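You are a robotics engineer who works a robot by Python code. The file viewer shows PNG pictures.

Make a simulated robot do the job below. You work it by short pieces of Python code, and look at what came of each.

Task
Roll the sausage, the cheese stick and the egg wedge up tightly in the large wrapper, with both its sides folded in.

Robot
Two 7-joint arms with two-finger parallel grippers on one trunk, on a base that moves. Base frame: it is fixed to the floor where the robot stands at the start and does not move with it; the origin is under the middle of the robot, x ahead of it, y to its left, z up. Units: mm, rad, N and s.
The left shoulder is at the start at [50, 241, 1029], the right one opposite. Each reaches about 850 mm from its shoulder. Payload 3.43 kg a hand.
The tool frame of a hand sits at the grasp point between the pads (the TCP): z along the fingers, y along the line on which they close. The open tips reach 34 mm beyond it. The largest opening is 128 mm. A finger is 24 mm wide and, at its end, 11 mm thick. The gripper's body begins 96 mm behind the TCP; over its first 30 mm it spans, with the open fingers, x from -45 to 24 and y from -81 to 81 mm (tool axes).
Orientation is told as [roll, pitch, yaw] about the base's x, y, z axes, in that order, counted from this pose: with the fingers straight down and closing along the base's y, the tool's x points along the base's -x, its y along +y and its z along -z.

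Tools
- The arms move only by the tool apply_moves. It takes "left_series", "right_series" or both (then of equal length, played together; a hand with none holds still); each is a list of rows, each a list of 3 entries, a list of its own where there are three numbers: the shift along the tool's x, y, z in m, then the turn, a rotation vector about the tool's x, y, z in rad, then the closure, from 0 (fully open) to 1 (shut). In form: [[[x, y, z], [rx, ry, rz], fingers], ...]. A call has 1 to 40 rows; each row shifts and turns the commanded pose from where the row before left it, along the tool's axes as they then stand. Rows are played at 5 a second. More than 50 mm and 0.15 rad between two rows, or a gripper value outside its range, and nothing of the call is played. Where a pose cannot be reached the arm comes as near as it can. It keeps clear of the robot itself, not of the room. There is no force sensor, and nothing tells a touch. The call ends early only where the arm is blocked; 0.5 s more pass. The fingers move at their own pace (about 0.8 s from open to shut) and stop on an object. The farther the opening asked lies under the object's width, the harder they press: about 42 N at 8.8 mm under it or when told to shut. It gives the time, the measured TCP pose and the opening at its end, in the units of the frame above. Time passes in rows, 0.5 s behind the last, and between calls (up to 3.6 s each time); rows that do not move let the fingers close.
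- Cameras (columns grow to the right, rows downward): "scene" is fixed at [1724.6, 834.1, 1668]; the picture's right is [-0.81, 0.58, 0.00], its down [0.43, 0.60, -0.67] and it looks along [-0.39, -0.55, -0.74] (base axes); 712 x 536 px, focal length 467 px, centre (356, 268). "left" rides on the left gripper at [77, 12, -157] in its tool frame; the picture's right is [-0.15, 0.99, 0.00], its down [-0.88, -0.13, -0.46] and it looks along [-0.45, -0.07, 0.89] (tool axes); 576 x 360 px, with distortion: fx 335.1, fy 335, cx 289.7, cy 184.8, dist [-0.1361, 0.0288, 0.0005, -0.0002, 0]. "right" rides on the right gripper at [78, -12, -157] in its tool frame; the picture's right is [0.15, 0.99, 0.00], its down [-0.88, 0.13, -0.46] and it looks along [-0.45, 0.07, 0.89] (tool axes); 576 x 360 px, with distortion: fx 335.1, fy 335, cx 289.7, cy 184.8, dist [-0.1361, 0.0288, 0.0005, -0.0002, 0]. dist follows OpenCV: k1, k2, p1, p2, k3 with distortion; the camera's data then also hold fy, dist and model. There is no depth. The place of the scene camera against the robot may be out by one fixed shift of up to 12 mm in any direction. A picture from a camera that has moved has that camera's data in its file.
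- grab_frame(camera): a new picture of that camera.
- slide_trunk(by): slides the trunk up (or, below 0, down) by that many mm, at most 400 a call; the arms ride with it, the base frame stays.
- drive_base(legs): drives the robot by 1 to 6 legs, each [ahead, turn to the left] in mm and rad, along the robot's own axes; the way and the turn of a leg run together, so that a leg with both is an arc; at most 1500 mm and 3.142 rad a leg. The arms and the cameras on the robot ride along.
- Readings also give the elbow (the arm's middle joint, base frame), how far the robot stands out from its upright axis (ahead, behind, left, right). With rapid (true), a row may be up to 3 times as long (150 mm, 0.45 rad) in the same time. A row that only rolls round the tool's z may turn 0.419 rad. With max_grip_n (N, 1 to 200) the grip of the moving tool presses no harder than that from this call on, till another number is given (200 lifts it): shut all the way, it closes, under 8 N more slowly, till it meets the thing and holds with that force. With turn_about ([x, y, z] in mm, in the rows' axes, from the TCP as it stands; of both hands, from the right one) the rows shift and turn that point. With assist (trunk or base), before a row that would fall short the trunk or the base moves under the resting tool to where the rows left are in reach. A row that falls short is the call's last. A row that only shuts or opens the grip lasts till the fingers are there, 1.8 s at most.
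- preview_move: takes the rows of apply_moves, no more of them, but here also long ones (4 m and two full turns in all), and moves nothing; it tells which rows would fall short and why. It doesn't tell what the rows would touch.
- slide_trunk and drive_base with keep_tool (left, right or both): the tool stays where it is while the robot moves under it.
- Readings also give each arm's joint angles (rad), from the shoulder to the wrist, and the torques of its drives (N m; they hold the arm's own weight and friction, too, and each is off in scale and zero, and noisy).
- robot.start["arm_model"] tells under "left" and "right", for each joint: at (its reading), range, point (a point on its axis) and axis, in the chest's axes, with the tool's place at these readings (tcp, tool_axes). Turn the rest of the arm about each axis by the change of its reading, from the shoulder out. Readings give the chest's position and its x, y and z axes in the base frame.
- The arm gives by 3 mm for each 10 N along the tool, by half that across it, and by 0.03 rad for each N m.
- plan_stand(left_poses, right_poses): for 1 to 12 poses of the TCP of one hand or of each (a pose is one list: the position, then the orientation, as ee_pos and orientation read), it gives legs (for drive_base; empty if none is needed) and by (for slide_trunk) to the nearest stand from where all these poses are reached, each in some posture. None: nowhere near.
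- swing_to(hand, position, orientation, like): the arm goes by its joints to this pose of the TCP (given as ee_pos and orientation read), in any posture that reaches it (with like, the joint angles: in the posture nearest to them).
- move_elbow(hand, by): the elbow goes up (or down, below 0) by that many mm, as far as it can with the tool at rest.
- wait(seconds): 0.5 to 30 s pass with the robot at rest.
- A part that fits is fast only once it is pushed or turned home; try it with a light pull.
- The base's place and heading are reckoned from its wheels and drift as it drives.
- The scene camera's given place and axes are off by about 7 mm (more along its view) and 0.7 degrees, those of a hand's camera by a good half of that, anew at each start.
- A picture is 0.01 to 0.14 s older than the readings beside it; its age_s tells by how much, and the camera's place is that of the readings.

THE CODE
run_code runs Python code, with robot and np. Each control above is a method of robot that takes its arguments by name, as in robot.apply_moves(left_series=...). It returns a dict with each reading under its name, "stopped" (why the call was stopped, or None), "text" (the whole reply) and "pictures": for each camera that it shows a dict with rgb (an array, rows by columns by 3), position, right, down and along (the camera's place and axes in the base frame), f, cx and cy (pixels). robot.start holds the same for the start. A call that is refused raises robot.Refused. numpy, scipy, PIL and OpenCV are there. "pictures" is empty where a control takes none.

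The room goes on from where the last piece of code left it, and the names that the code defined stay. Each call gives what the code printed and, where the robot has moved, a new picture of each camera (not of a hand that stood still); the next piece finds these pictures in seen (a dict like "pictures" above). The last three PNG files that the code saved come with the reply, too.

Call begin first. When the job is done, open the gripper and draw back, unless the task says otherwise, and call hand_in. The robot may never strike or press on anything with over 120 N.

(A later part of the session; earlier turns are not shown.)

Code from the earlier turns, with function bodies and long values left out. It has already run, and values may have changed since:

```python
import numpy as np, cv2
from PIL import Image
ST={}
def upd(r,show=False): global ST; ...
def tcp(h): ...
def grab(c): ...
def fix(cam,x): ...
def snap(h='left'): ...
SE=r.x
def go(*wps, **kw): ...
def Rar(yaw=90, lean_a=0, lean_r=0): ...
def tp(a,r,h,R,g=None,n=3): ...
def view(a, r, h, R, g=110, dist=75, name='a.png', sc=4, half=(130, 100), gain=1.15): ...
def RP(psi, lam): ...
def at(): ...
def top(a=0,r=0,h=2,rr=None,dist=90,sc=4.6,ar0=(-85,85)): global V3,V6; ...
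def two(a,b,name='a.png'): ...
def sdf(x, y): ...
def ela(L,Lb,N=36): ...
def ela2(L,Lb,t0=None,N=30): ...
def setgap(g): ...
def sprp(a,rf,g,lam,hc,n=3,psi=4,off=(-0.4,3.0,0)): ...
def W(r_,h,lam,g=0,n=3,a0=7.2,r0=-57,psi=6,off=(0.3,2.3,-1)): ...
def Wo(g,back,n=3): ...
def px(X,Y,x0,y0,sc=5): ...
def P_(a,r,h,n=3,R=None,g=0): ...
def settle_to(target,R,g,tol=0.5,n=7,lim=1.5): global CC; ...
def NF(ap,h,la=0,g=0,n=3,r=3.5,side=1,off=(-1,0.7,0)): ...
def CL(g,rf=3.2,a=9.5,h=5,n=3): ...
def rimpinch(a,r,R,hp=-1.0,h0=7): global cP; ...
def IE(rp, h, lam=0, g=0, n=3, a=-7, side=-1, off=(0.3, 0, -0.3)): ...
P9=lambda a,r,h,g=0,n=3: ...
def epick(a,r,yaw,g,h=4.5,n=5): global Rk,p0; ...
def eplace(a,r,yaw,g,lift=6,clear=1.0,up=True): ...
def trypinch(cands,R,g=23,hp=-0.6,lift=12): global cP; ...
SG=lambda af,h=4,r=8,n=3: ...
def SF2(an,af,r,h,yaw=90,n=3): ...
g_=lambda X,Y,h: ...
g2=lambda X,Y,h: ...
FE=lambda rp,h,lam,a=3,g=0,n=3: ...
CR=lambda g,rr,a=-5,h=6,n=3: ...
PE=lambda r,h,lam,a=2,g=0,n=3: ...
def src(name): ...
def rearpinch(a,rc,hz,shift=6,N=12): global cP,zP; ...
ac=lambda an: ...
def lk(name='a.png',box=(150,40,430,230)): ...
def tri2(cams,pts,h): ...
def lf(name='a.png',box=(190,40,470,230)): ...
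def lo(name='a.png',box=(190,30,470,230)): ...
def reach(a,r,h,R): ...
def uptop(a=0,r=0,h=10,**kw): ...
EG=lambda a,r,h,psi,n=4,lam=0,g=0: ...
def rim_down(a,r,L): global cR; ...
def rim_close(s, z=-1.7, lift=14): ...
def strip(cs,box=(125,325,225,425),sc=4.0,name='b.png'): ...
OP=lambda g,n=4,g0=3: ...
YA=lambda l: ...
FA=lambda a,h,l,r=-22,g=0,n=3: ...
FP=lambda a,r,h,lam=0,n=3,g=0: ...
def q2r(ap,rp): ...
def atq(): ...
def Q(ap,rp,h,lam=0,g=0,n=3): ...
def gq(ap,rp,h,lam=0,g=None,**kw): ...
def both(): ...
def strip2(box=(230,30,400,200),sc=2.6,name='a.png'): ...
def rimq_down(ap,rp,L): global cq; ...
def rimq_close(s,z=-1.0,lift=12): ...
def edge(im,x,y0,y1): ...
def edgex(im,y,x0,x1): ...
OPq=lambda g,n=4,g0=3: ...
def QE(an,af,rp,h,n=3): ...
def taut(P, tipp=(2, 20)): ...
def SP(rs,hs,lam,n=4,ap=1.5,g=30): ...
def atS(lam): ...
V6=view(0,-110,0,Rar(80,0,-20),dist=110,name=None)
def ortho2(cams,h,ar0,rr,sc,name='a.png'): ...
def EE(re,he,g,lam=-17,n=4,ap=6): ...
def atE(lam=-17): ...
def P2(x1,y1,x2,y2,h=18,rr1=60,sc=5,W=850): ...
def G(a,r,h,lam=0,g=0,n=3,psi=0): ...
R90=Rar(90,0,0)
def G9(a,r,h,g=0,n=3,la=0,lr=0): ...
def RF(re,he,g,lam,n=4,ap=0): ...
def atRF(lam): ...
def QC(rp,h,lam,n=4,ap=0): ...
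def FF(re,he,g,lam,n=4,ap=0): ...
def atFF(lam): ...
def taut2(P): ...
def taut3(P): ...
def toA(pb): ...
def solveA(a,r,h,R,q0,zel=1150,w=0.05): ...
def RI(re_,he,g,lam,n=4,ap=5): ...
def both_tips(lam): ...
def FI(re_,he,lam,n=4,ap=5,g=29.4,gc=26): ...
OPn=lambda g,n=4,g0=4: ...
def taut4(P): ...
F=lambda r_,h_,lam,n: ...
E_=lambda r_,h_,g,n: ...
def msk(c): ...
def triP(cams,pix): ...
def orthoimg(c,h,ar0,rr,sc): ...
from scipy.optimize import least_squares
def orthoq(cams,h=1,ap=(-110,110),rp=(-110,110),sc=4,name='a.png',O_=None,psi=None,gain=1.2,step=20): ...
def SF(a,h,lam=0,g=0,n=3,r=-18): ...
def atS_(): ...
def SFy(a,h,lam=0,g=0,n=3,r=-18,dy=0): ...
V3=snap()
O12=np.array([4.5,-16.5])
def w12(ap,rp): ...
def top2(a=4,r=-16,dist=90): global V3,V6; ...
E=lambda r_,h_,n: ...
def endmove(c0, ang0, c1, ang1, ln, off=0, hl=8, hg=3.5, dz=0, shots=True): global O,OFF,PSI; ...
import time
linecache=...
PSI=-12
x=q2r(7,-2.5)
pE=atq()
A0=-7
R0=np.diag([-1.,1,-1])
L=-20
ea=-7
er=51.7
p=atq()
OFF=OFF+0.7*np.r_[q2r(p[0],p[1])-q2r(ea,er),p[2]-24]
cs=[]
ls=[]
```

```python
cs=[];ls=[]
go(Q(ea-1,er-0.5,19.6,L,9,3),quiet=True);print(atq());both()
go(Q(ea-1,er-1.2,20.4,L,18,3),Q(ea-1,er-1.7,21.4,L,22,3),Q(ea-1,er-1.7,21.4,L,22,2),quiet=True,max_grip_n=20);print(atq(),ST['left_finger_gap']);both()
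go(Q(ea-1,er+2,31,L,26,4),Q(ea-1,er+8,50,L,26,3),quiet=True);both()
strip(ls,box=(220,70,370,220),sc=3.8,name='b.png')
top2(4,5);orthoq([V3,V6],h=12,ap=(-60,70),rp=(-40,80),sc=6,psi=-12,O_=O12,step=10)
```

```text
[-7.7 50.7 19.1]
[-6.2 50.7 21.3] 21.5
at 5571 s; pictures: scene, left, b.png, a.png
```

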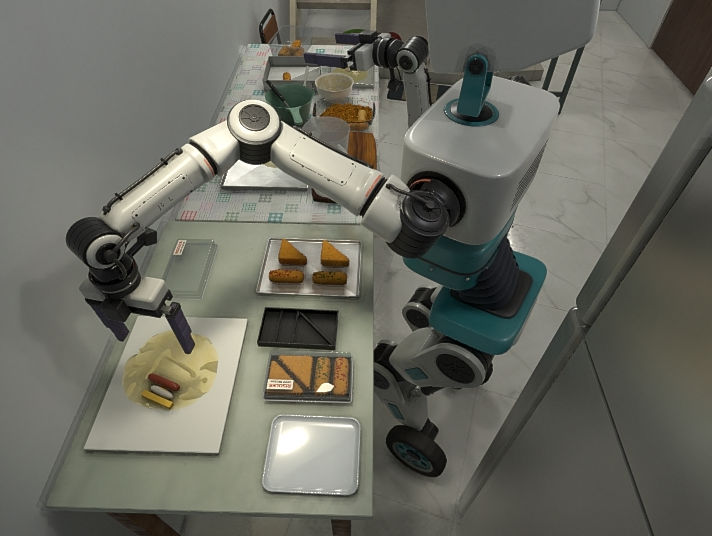

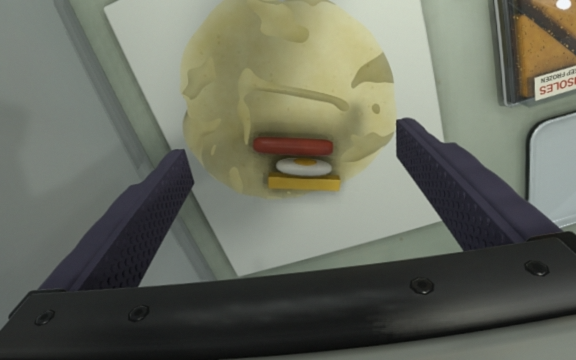

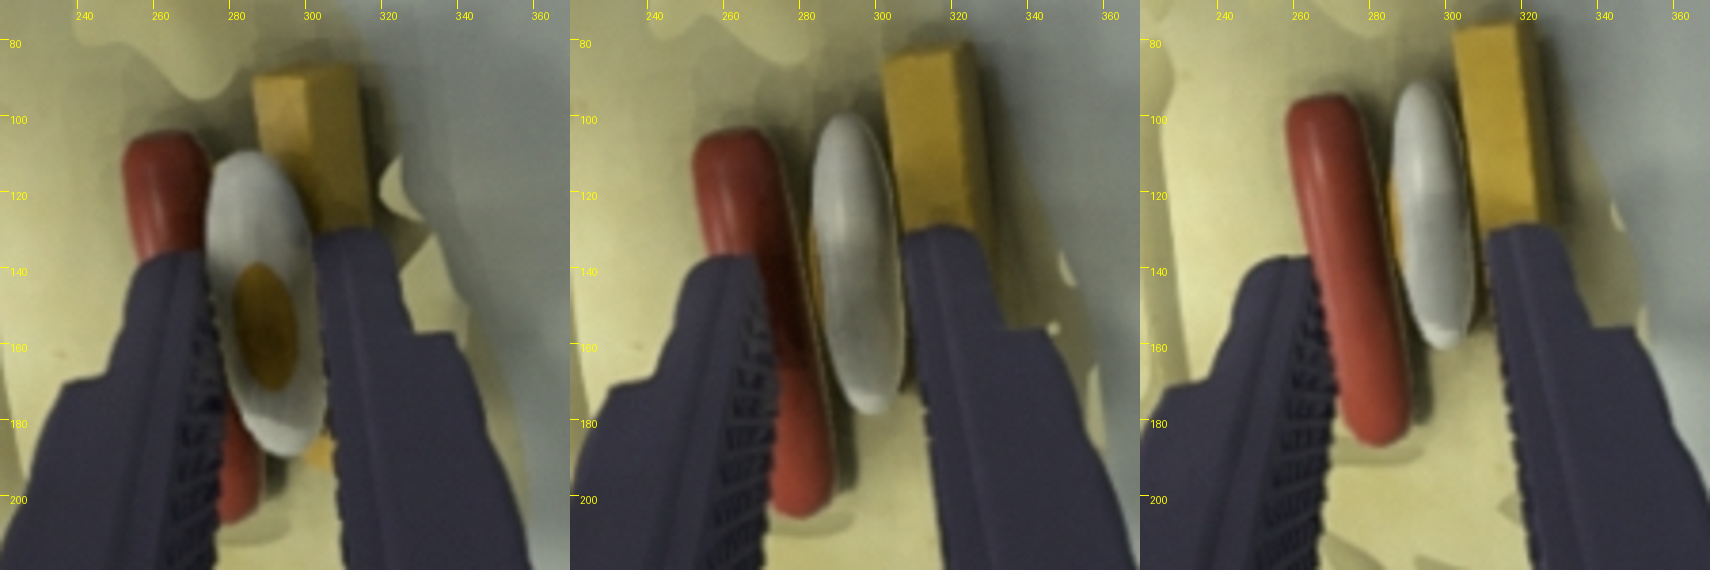

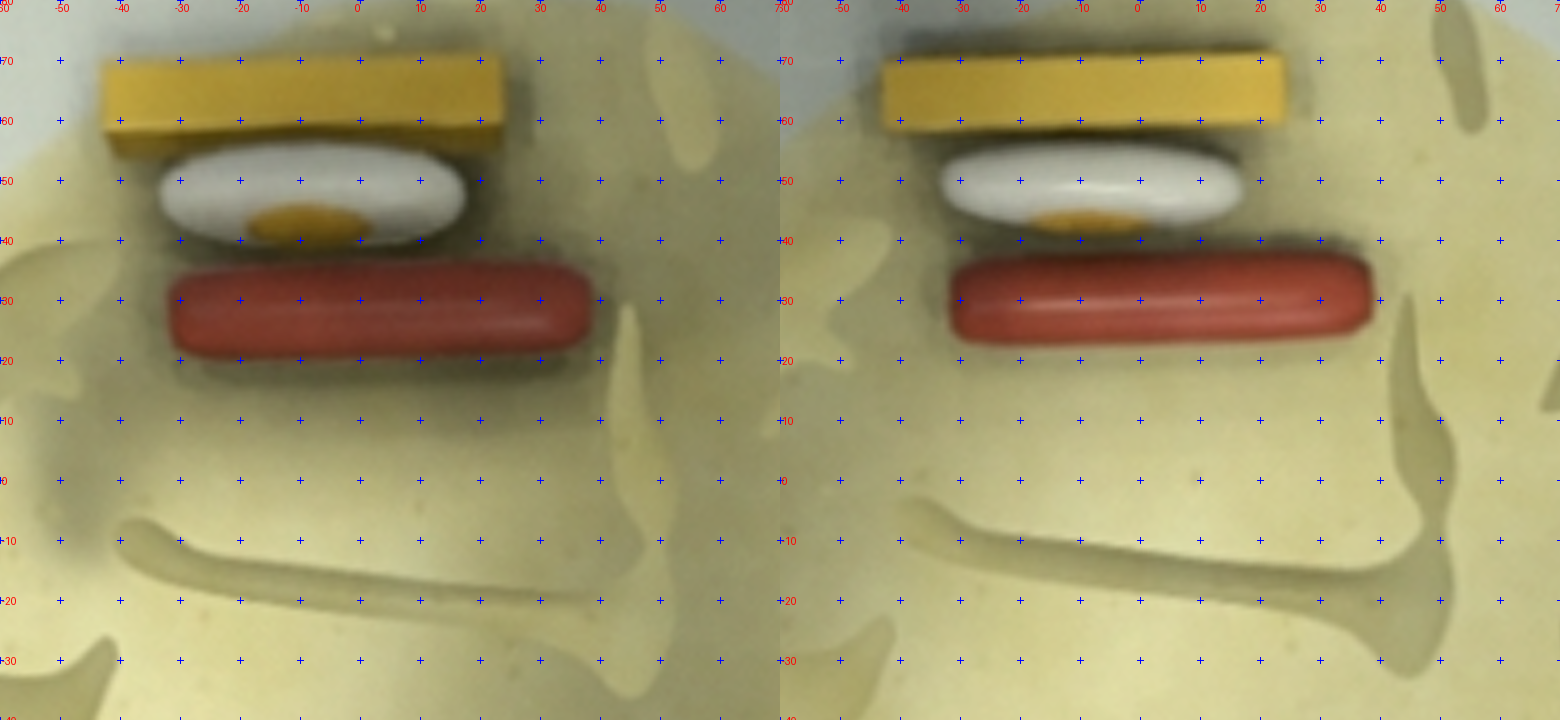

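```python
Vb=view(5,-25,0,Rar(90,0,-12),g=127,dist=130,name=None);upd(robot.wait(seconds=0.5));Vb=snap()
orthoq([Vb,V3],h=1.3,ap=(-100,120),rp=(-115,105),sc=4,psi=-12,O_=O12,step=20)
def rimfit(c):
    im,A_,R2=orthoimg(c,1.3,(-115,125),(-140,100),4)
    f=im.astype(float);m=((f[...,1]-f[...,2])/(f[...,1]+1)>0.14).astype(np.uint8)
    m=cv2.morphologyEx(m,cv2.MORPH_OPEN,np.ones((5,5)))
    cn=max(cv2.findContours(m,cv2.RETR_EXTERNAL,cv2.CHAIN_APPROX_NONE)[0],key=len)[:,0]
    P=np.c_[A_[cn[:,1],cn[:,0]],R2[cn[:,1],cn[:,0]]]
    s=least_squares(lambda x:np.linalg.norm(P-x[:2],axis=1)-x[2],[0,-16,95],loss='cauchy',f_scale=1).x
    t=np.radians(-12);d=s[:2]-O12
    print('world',s,'w12',d[0]*np.cos(t)+d[1]*np.sin(t),-d[0]*np.sin(t)+d[1]*np.cos(t))
rimfit(Vb)
```

```text
world [ 16.35 -23.42  95.5 ] w12 13.028180754701042 -4.302238584281913
at 5573 s; pictures: scene, left, a.png
```

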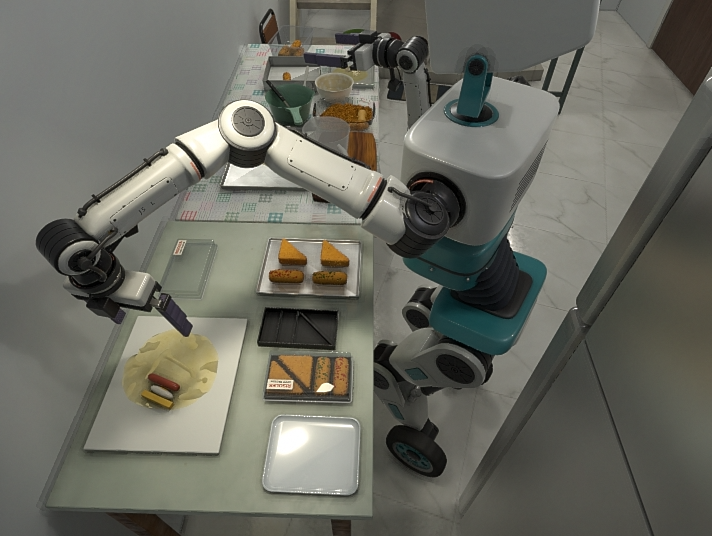

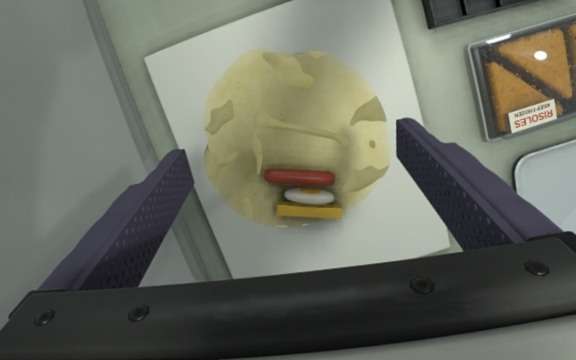

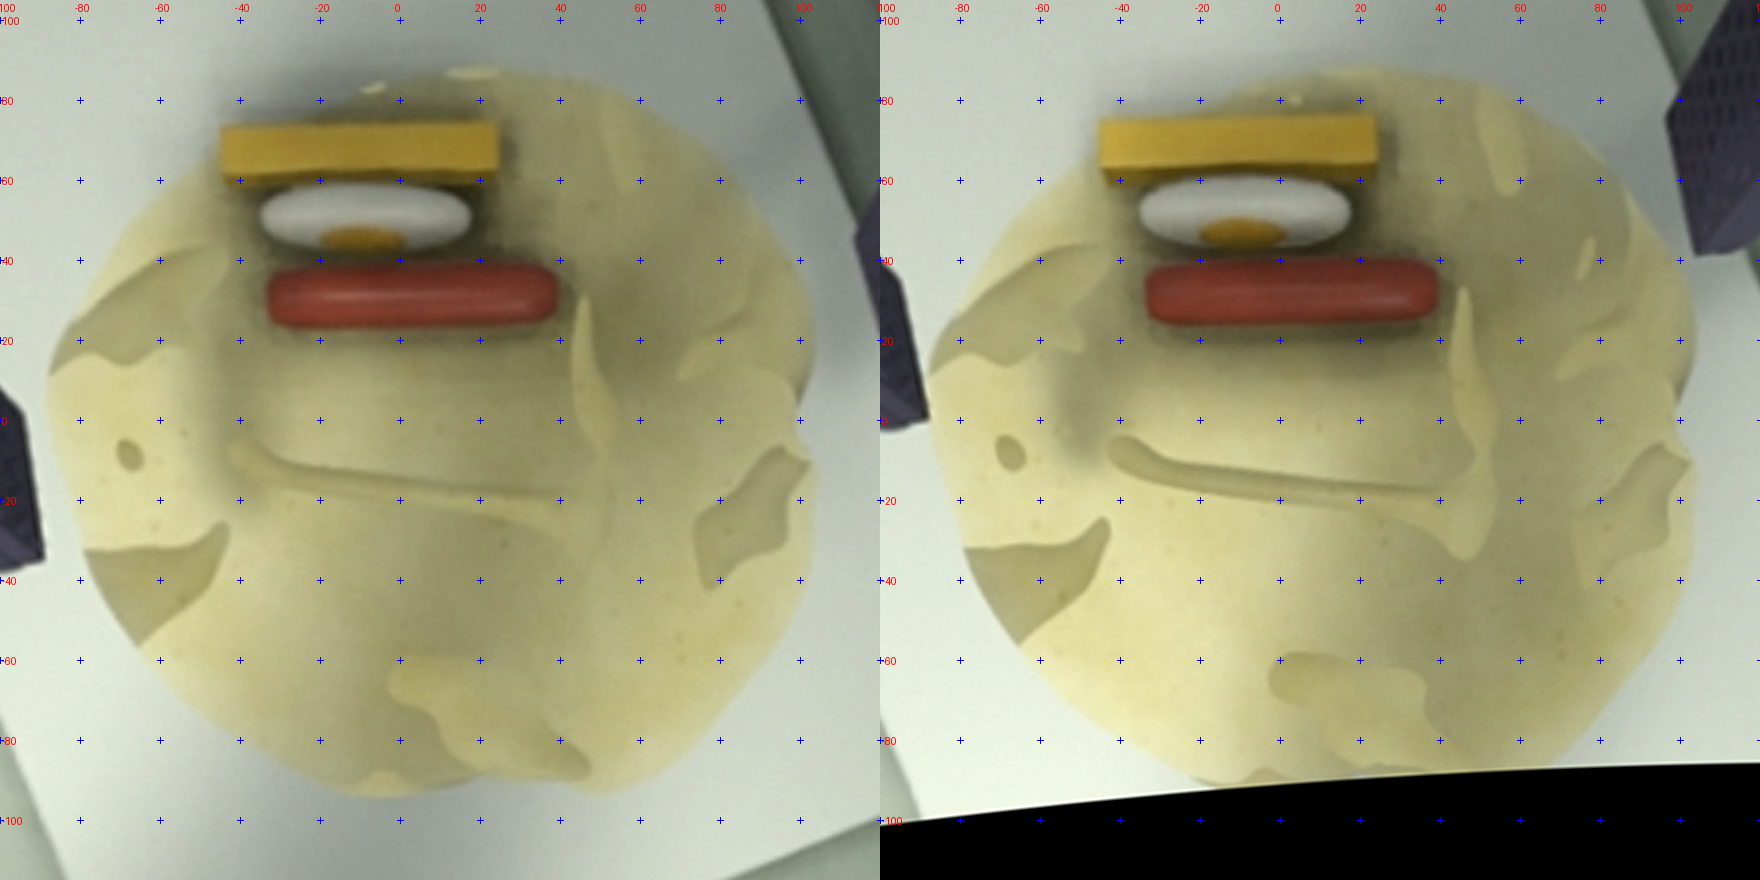

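```python
O=w12(5,-19);PSI=-12-6
x=q2r(0,0)
go(tp(x[0],x[1],80,R90,50,5),quiet=True,max_grip_n=200,astep=0.14)
go(tp(x[0],x[1],55,RP(PSI,0),42,7),quiet=True,astep=0.14);setgap(42);print(ST['left_elbow'])
gq(0,-2,30,0,42,n=3,it=2)
gq(0,-2,13,0,42,n=4,it=2)
cs=[];ls=[];both()
go(Q(0,-2,4,0,42,3),Q(0,-2,-1.0,0,42,3),quiet=True);print(atq());both()
go(Q(0,-3,-1.0,0,48,5),Q(0,-3,-1.0,0,48,2),quiet=True);print(atq(),ST['left_finger_gap']);both()
go(Q(0,-4,-1.0,0,54,5),Q(0,-4,-1.0,0,54,2),quiet=True);print(atq(),ST['left_finger_gap']);both()
go(Q(0,-4,7,0,54,2),Q(0,-4,45,0,54,4),quiet=True)
strip(ls,box=(190,50,400,240),sc=2.2,name='b.png')
Vb=view(5,-25,0,Rar(90,0,-12),g=127,dist=130,name=None);upd(robot.wait(seconds=0.5));Vb=snap()
orthoq([Vb,fix(grab('scene'),SE)],h=1.3,ap=(-100,120),rp=(-115,105),sc=4,psi=-12,O_=O12,step=20);rimfit(Vb)
```

```text
gap set 42.3
[1466.0, 187.8, 1242.8]
at [  5.3 -39.2  29.8] off [7.6 4.1 4.2] gap 42.3
 q [ 0.8 -3.  29.8]
at [  3.8 -37.3  13.5] off [5.5 5.2 5.2] gap 42.3
 q [-1.2 -1.6 13.5]
[ 0.9 -0.9  0.3]
[ 1.9 -2.9  0.2] 47.3
[ 1.5 -3.4 -0.2] 54.0
world [ 18.96 -20.59  95.49] w12 14.99574980752169 -0.9983932909492936
at 5592 s; pictures: scene, b.png, a.png
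```

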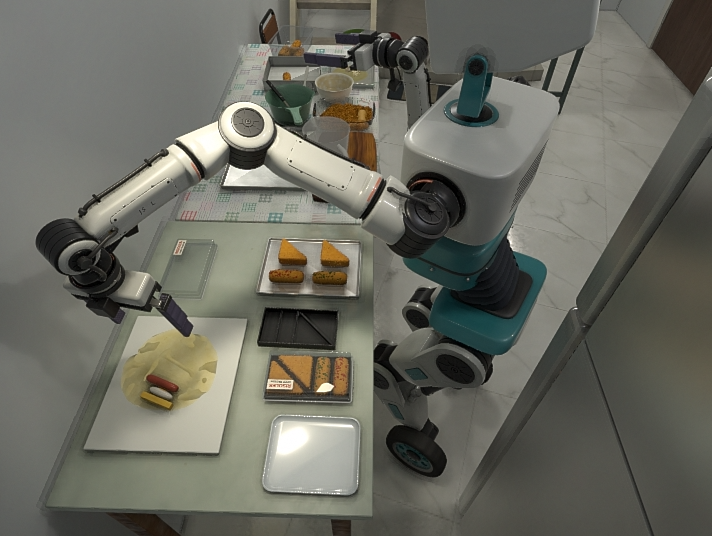

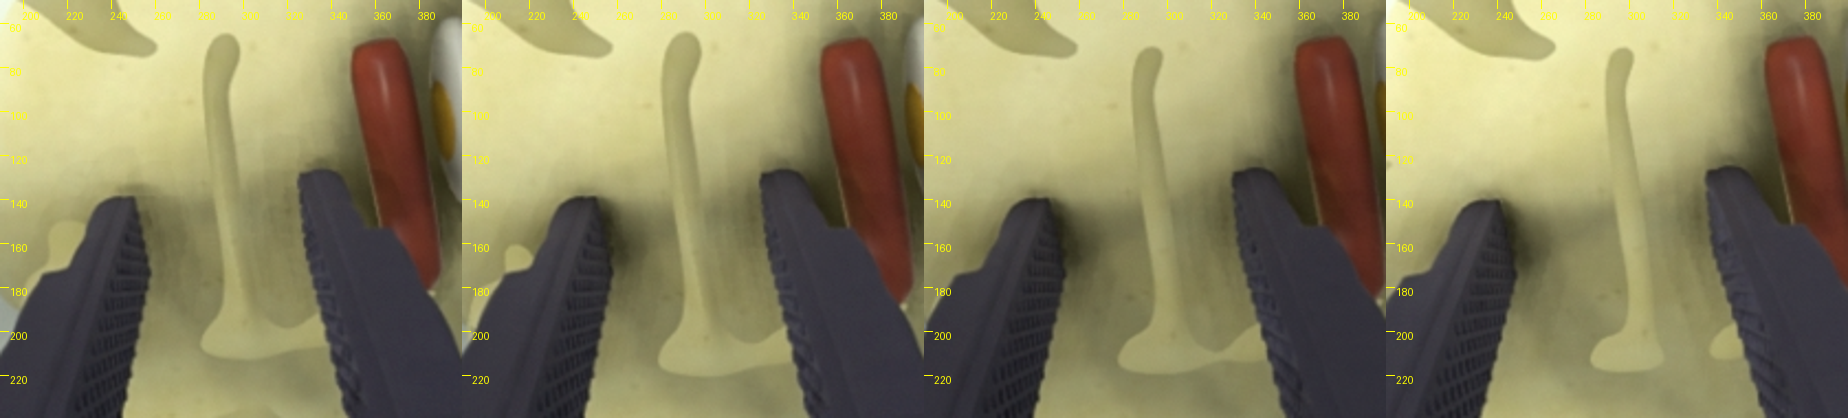

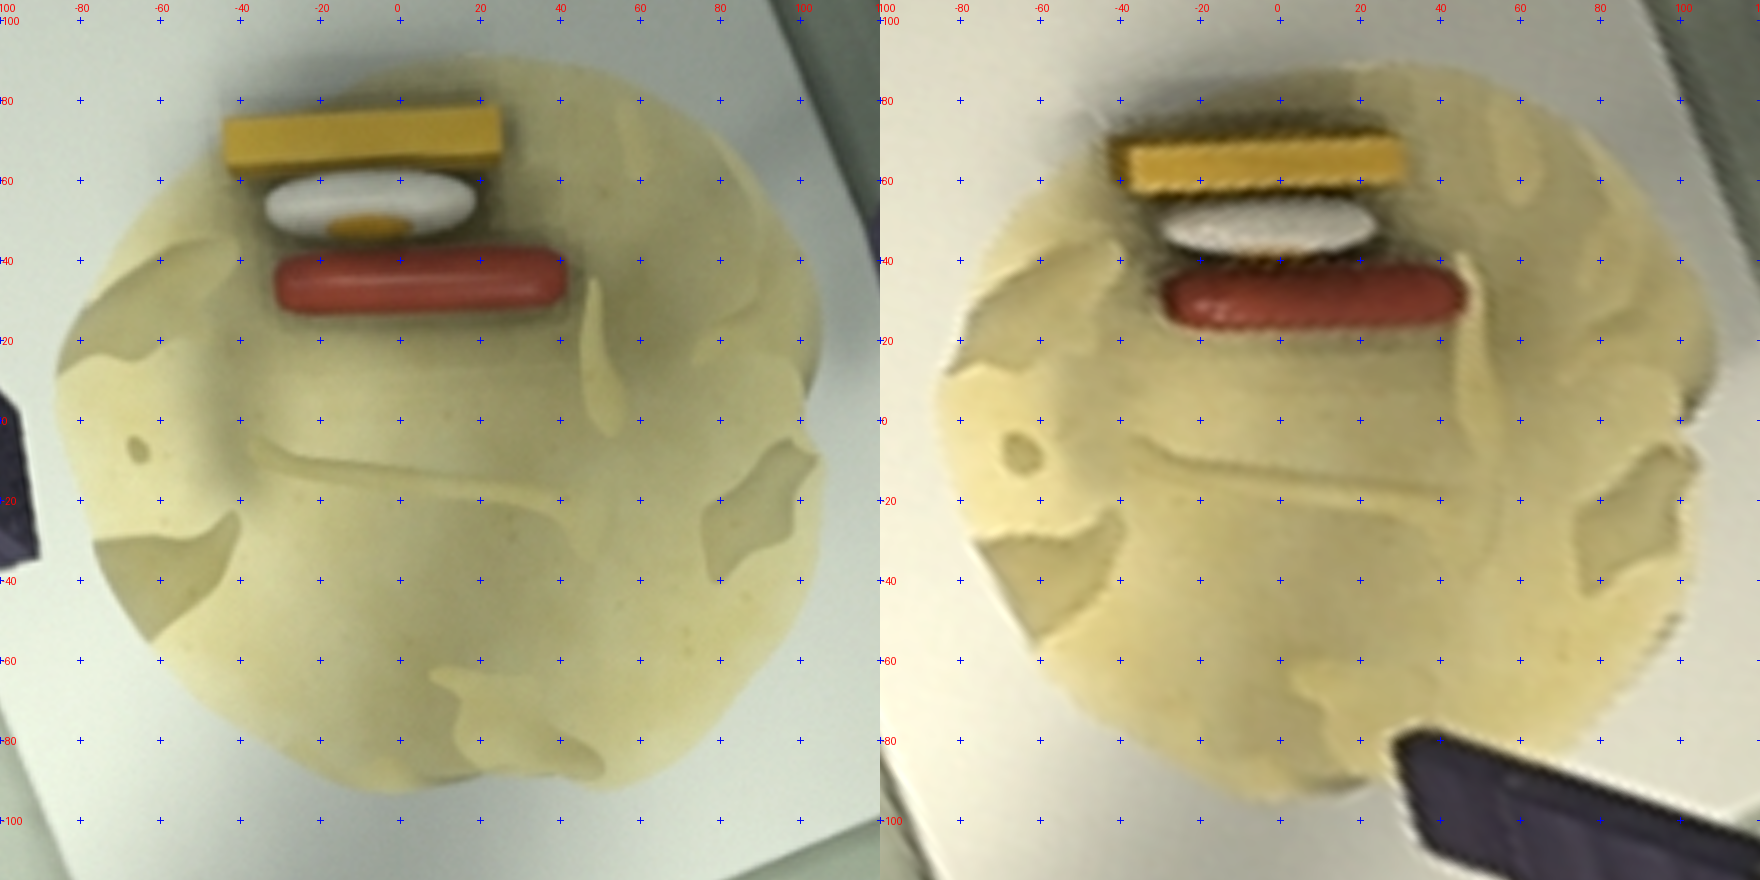

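```python
O=w12(5,-16);PSI=-12-7
x=q2r(0,0)
go(tp(x[0],x[1],80,R90,30,5),quiet=True,max_grip_n=200,astep=0.14)
go(tp(x[0],x[1],55,RP(PSI,0),0,7),quiet=True,astep=0.14);setgap(0);print(ST['left_elbow'])
gq(0,0,30,0,0,n=3,it=2)
gq(0,0,13,0,0,n=4,it=2)
cs=[];ls=[]
for aa in (0,-24,22,40):
    go(Q(aa,0,11,0,0,3),Q(aa,0,3,0,0,3),Q(aa,0,-1.3,0,0,3),Q(aa,0,-1.3,0,0,5),quiet=True);print(atq());both()
    go(Q(aa,0,11,0,0,3),quiet=True)
go(Q(30,0,45,0,0,4),quiet=True)
strip(ls,box=(190,30,400,240),sc=2.2,name='b.png')
Vb=view(5,-25,0,Rar(90,0,-12),g=127,dist=130,name=None);upd(robot.wait(seconds=0.5));Vb=snap()
orthoq([Vb,fix(grab('scene'),SE)],h=1.3,ap=(-100,120),rp=(-115,105),sc=4,psi=-12,O_=O12,step=20);rimfit(Vb)
```

```text
gap set 0.3
[1465.7, 185.4, 1239.7]
at [  6.5 -32.6  29.6] off [6.  5.8 4.8] gap 0.3
 q [ 0.2  0.7 29.6]
at [  6.9 -33.5  13.5] off [7.  5.2 3.6] gap 0.3
 q [ 0.9 -0.  13.5]
[-0.3 -0.2  0.5]
[-24.9   0.4   0.5]
[20.6  0.3  0.7]
[38.  -1.4 -0.4]
world [ 18.6  -21.38  95.7 ] w12 14.811380605671655 -1.845660703696252
at 5620 s; pictures: scene, b.png, a.png
```

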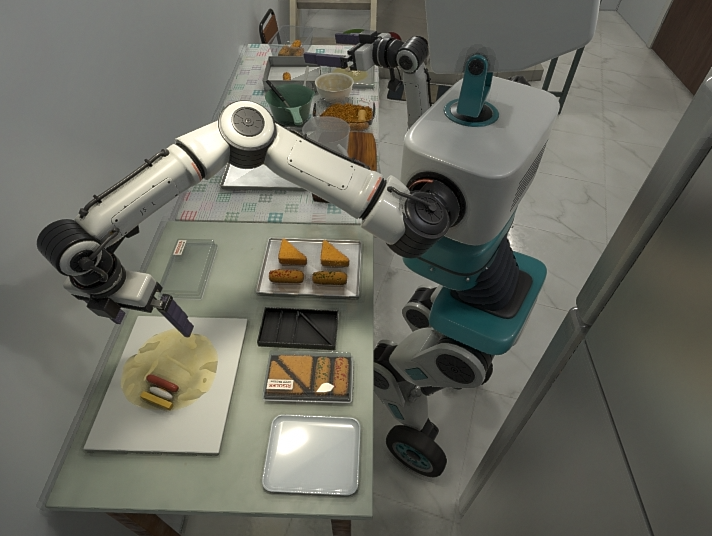

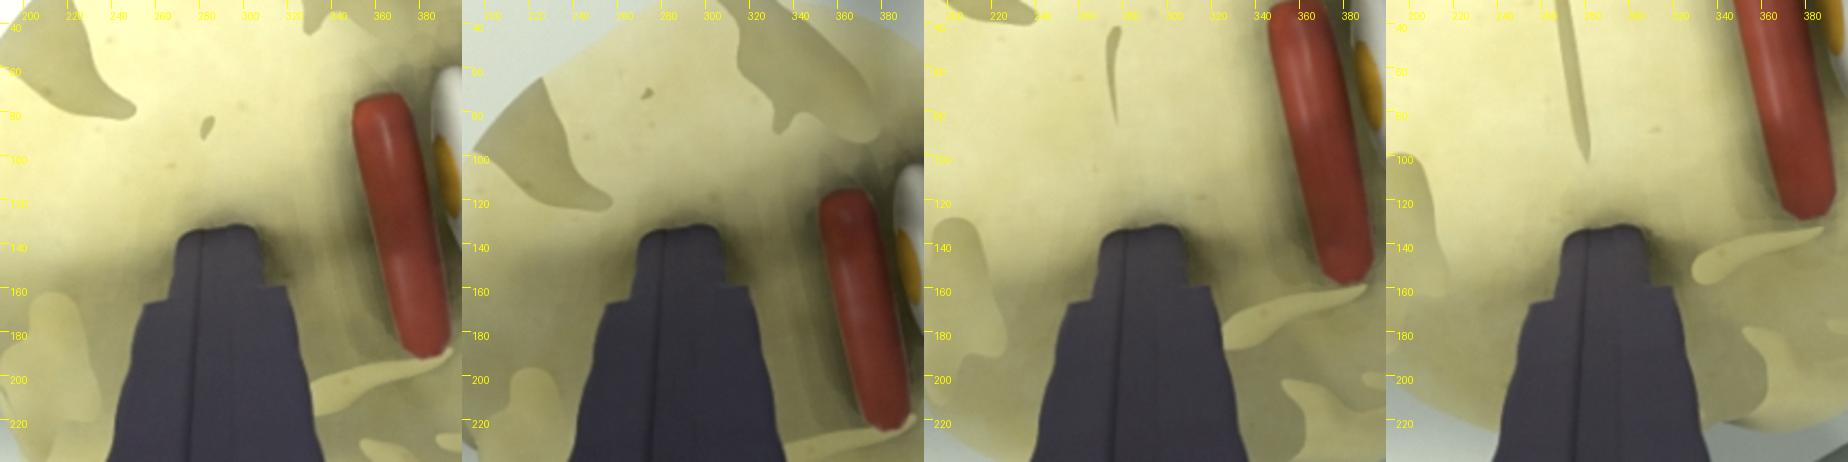

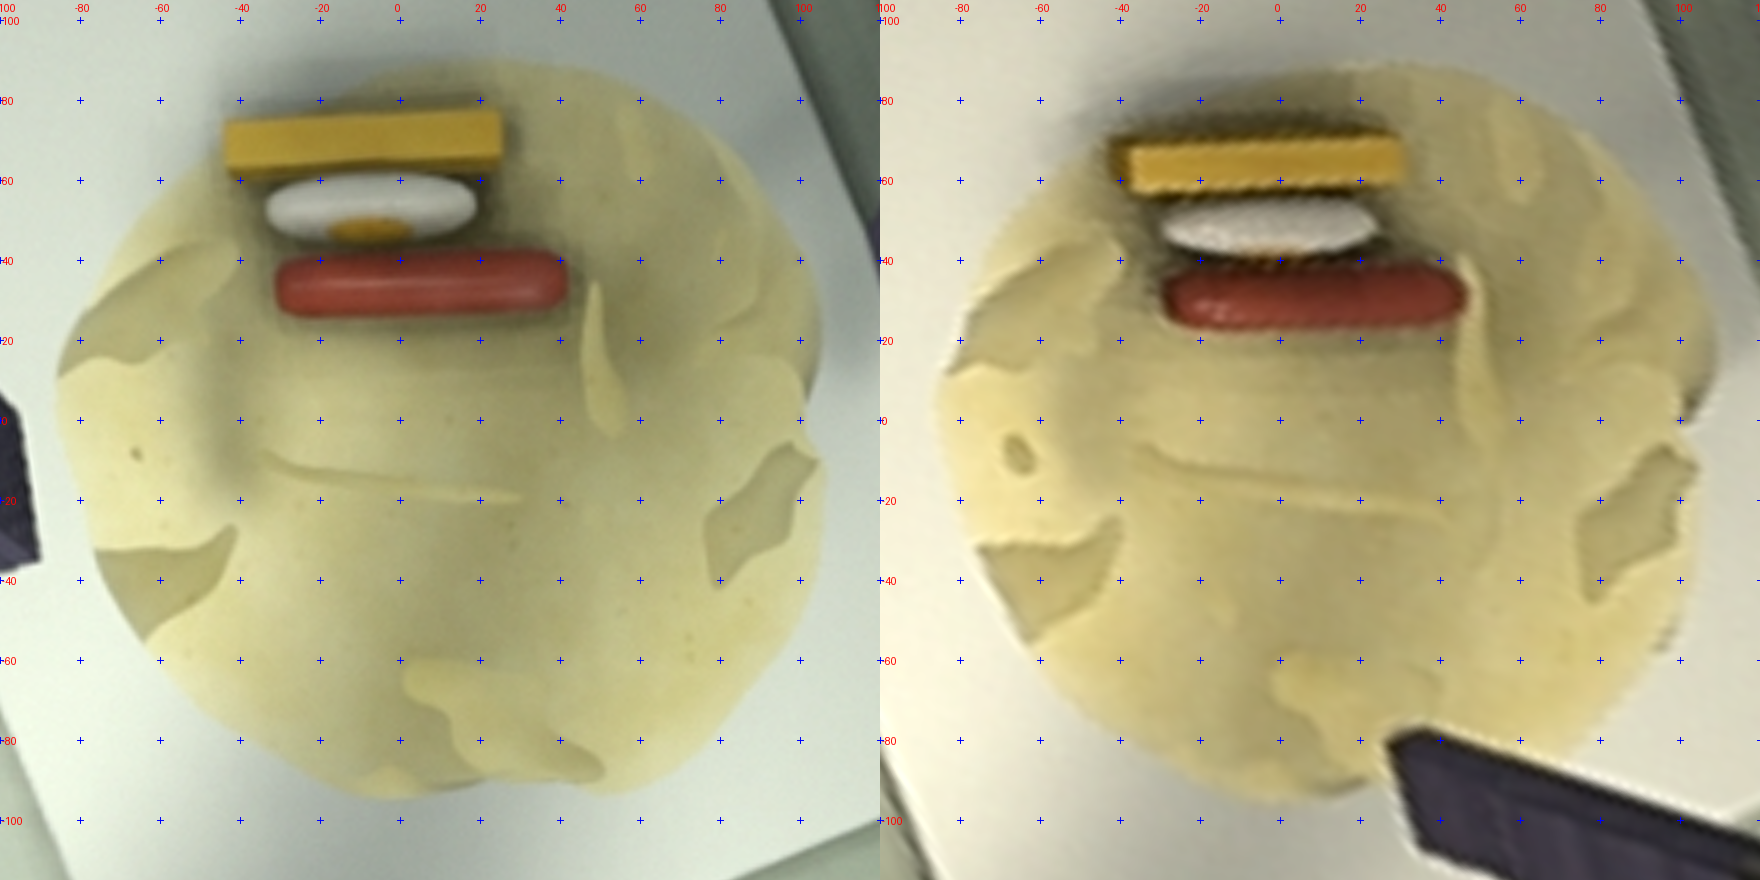

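```python
ON=w12(11,-2);PN=-19;print(ON)
def wN(ap,rp):
    t=np.radians(PN);return ON+np.array([ap*np.cos(t)-rp*np.sin(t),ap*np.sin(t)+rp*np.cos(t)])
top2(10,-5)
orthoq([Vb,V3],h=1.3,ap=(-110,110),rp=(-110,110),sc=4,psi=PN,O_=ON,step=20)
orthoq([V3,V6],h=9,ap=(-75,45),rp=(-25,85),sc=7,psi=PN,O_=ON,step=10,name='b.png')
```

```text
[ 14.84 -20.74]
at 5625 s; pictures: scene, left, a.png, b.png
```

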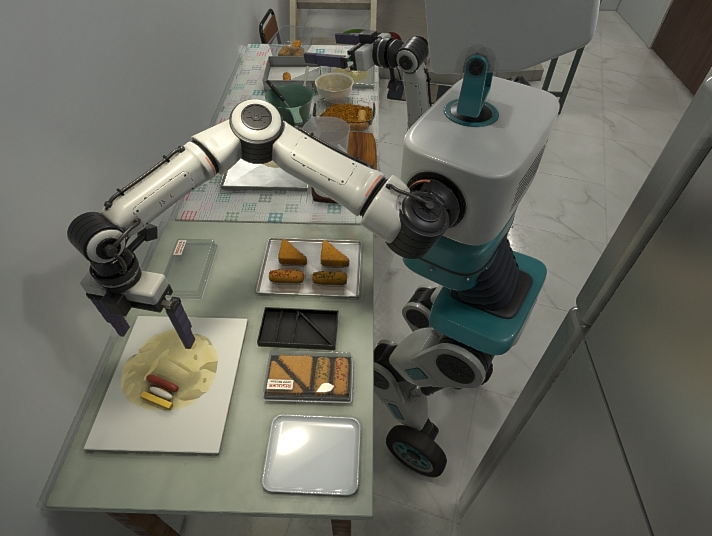

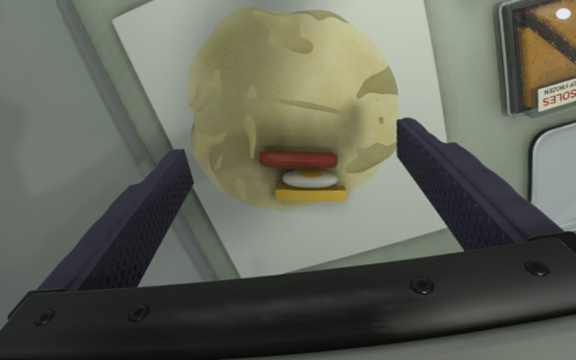

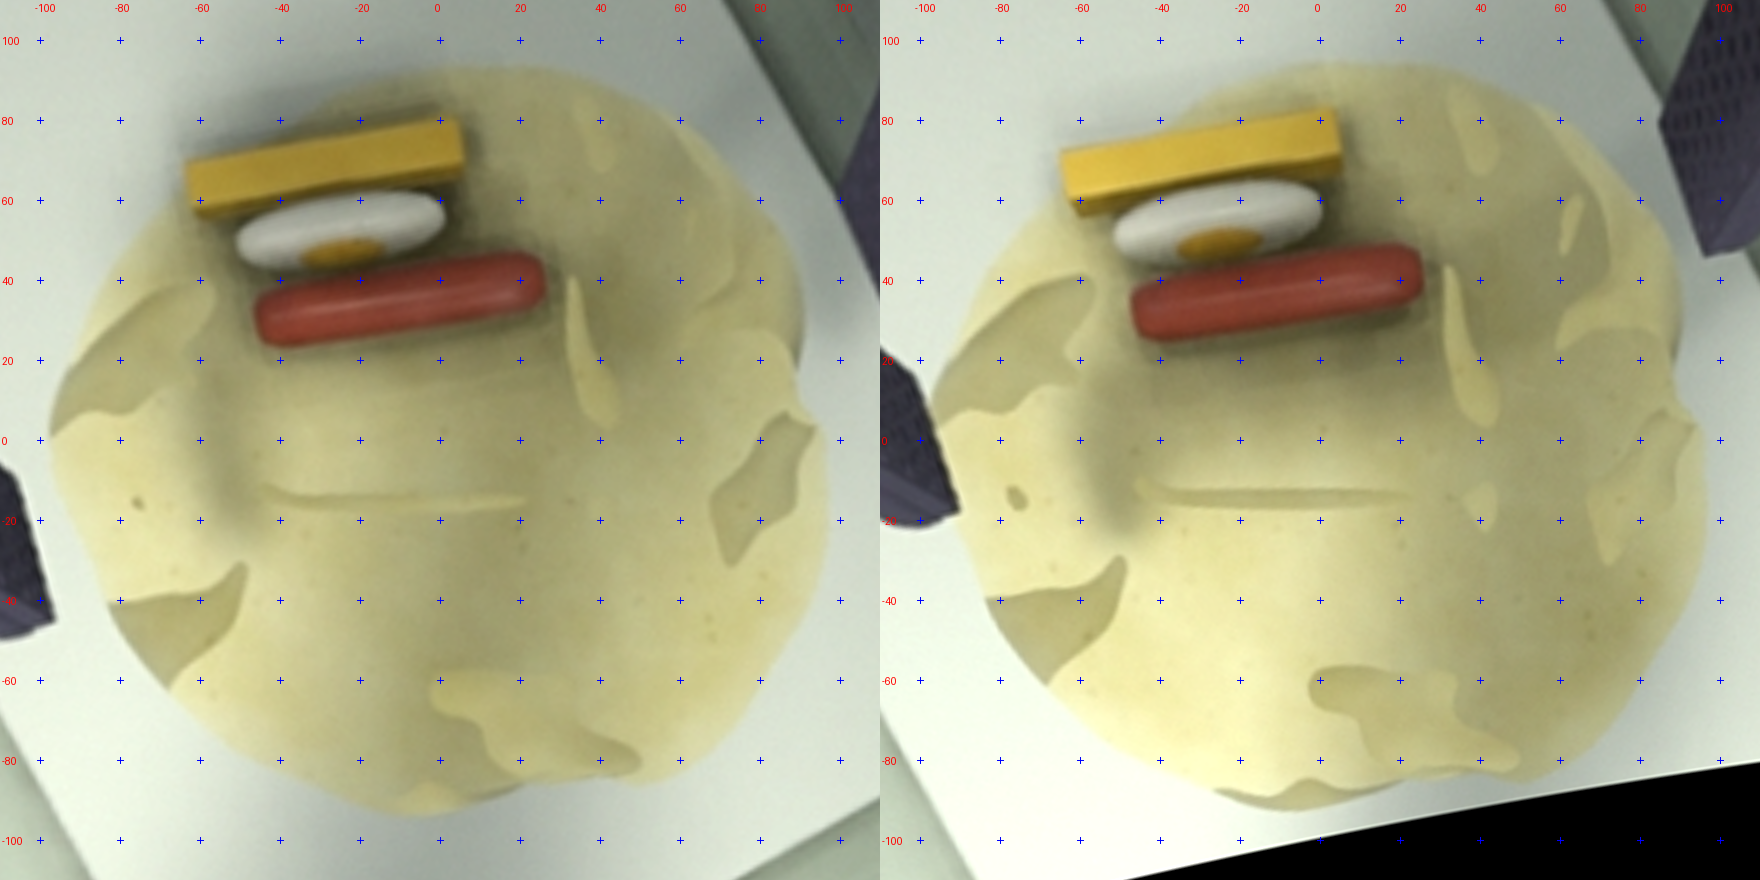

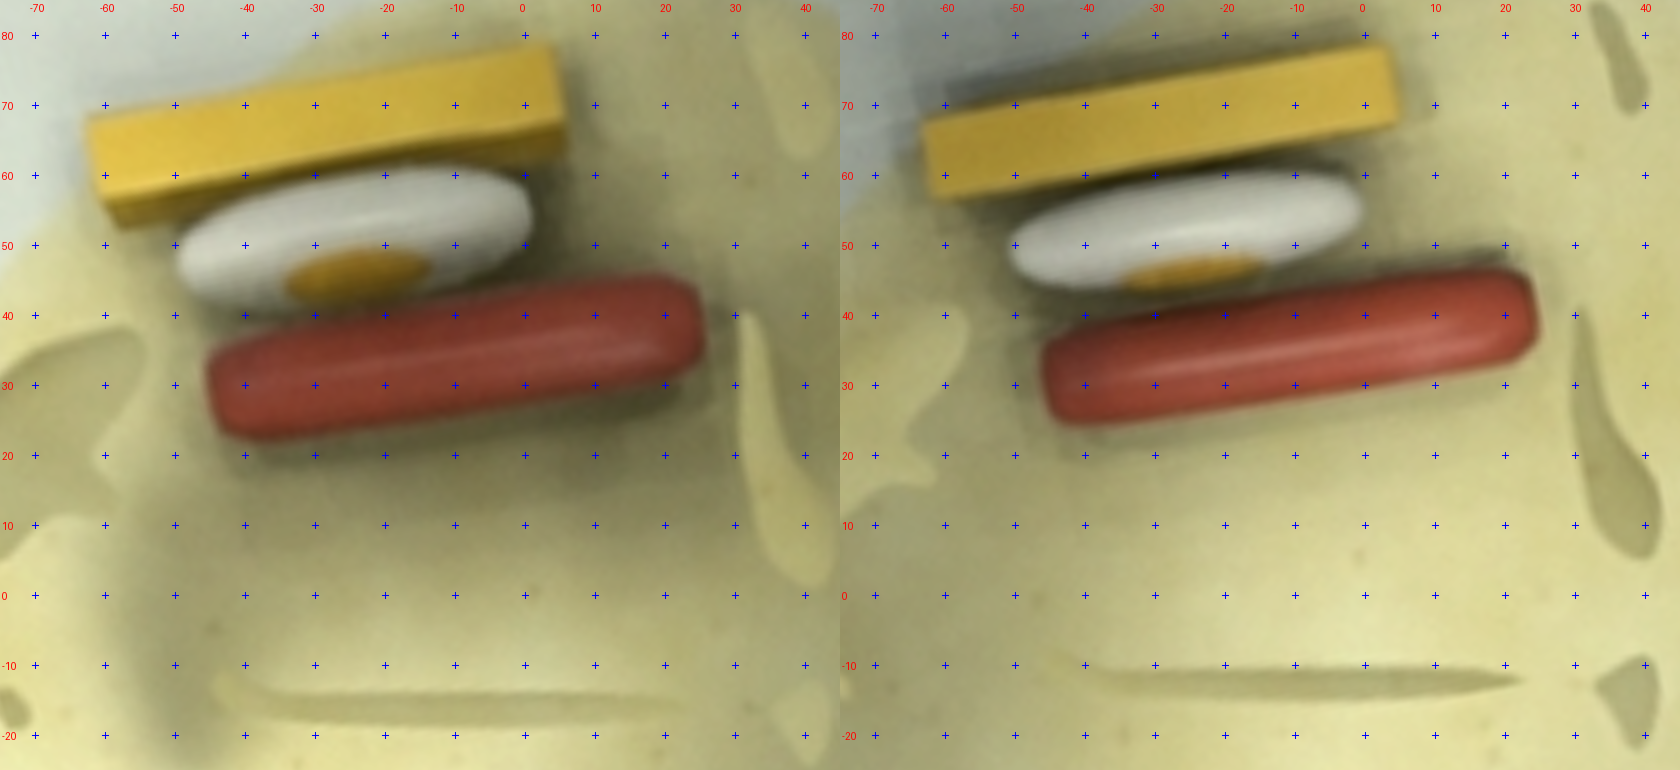

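```python
s0=robot.start['pictures']['scene']['rgb']
Image.fromarray(s0[300:470,70:260]).resize((1140,1020),Image.BICUBIC).save('a.png');print(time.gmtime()[3:5])
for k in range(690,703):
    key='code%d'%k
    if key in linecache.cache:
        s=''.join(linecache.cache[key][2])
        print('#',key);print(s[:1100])
```

```text
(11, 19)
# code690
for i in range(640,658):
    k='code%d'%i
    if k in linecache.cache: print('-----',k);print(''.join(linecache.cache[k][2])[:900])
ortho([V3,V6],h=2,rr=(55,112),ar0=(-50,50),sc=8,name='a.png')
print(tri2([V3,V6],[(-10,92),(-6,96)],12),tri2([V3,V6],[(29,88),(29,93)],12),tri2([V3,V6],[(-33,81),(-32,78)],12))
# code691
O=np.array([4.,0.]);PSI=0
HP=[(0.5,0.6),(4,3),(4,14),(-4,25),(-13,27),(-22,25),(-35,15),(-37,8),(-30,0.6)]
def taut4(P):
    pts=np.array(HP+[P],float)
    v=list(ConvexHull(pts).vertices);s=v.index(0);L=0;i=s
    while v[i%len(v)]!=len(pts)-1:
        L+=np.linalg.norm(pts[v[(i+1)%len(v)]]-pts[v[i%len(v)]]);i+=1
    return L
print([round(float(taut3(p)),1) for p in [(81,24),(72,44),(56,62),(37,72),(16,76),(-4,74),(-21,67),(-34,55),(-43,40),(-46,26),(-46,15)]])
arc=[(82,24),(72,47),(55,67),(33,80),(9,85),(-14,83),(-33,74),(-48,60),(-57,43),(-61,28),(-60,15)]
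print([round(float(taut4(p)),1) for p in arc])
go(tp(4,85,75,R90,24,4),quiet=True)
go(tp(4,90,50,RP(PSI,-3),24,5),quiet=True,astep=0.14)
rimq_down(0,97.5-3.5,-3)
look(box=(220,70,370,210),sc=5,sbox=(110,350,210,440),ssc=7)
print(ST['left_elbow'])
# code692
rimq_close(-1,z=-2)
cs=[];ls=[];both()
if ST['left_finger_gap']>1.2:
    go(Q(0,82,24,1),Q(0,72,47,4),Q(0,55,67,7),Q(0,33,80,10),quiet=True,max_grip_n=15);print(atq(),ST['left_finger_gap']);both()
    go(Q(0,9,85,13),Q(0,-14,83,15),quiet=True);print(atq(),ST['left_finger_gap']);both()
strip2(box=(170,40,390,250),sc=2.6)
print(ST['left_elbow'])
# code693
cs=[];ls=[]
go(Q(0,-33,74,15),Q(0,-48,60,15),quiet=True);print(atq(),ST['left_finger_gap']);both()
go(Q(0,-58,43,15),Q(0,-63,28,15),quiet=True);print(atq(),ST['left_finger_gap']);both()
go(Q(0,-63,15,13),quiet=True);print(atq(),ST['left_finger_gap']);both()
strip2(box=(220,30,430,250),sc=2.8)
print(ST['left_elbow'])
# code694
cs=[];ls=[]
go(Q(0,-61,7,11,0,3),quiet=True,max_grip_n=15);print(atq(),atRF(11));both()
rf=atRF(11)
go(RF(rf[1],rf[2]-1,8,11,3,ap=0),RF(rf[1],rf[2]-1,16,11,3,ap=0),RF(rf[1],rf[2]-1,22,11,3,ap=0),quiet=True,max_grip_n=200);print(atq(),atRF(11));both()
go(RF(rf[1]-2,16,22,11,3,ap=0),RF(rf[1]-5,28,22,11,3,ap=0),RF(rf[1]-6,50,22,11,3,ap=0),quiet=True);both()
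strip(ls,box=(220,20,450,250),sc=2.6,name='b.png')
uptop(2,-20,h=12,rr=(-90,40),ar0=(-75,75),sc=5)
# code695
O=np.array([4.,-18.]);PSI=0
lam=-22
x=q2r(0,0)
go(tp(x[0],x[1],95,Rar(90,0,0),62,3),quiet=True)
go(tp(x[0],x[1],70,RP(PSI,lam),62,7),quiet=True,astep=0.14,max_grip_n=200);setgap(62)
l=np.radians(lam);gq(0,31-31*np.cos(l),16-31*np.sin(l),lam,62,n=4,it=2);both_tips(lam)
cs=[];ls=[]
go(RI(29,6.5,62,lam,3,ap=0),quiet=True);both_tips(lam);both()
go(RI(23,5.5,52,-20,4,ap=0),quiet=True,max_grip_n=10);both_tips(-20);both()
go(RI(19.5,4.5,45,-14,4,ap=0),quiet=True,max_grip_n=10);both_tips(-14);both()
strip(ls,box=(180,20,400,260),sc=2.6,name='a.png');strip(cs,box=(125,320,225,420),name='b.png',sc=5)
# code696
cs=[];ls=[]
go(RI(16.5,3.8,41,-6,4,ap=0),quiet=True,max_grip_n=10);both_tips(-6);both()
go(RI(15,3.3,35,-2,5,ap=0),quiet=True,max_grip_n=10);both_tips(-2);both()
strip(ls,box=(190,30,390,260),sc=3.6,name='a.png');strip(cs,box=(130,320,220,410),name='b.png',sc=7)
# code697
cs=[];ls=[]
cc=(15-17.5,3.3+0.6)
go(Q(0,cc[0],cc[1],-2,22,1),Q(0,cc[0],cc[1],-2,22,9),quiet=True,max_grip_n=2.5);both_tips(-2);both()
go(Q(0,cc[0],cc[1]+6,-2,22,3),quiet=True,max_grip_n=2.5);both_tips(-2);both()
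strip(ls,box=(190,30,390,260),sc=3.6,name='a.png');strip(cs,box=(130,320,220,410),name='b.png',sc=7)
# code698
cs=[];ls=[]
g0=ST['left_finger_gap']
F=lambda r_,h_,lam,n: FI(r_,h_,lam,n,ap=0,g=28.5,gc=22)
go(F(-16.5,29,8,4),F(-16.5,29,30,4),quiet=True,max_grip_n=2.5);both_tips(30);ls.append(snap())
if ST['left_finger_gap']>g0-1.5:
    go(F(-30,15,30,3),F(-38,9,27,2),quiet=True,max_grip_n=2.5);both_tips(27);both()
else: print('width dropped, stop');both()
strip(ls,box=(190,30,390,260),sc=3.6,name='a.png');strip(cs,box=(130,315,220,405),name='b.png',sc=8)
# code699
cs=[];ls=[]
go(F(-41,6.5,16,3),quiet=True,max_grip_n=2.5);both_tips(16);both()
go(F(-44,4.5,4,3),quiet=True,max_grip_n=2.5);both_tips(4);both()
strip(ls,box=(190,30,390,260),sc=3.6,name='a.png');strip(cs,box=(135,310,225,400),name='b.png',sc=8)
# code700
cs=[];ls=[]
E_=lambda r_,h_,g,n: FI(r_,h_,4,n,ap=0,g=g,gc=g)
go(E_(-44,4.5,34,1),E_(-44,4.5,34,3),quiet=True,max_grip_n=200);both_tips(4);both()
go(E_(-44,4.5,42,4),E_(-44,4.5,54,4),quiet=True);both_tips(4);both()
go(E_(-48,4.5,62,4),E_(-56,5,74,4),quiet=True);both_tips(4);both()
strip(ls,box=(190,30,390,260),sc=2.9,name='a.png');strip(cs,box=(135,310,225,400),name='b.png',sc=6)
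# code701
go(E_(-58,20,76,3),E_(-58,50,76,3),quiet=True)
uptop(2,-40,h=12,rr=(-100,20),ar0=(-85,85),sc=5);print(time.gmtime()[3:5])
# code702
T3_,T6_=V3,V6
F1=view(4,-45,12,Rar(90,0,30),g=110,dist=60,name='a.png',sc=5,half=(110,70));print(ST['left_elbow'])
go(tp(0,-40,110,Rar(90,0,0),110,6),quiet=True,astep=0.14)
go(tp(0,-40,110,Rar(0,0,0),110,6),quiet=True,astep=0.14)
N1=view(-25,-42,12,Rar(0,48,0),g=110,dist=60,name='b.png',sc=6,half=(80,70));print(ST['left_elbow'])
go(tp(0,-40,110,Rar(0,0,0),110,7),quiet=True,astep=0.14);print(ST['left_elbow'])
at 5625 s; pictures: a.png
```

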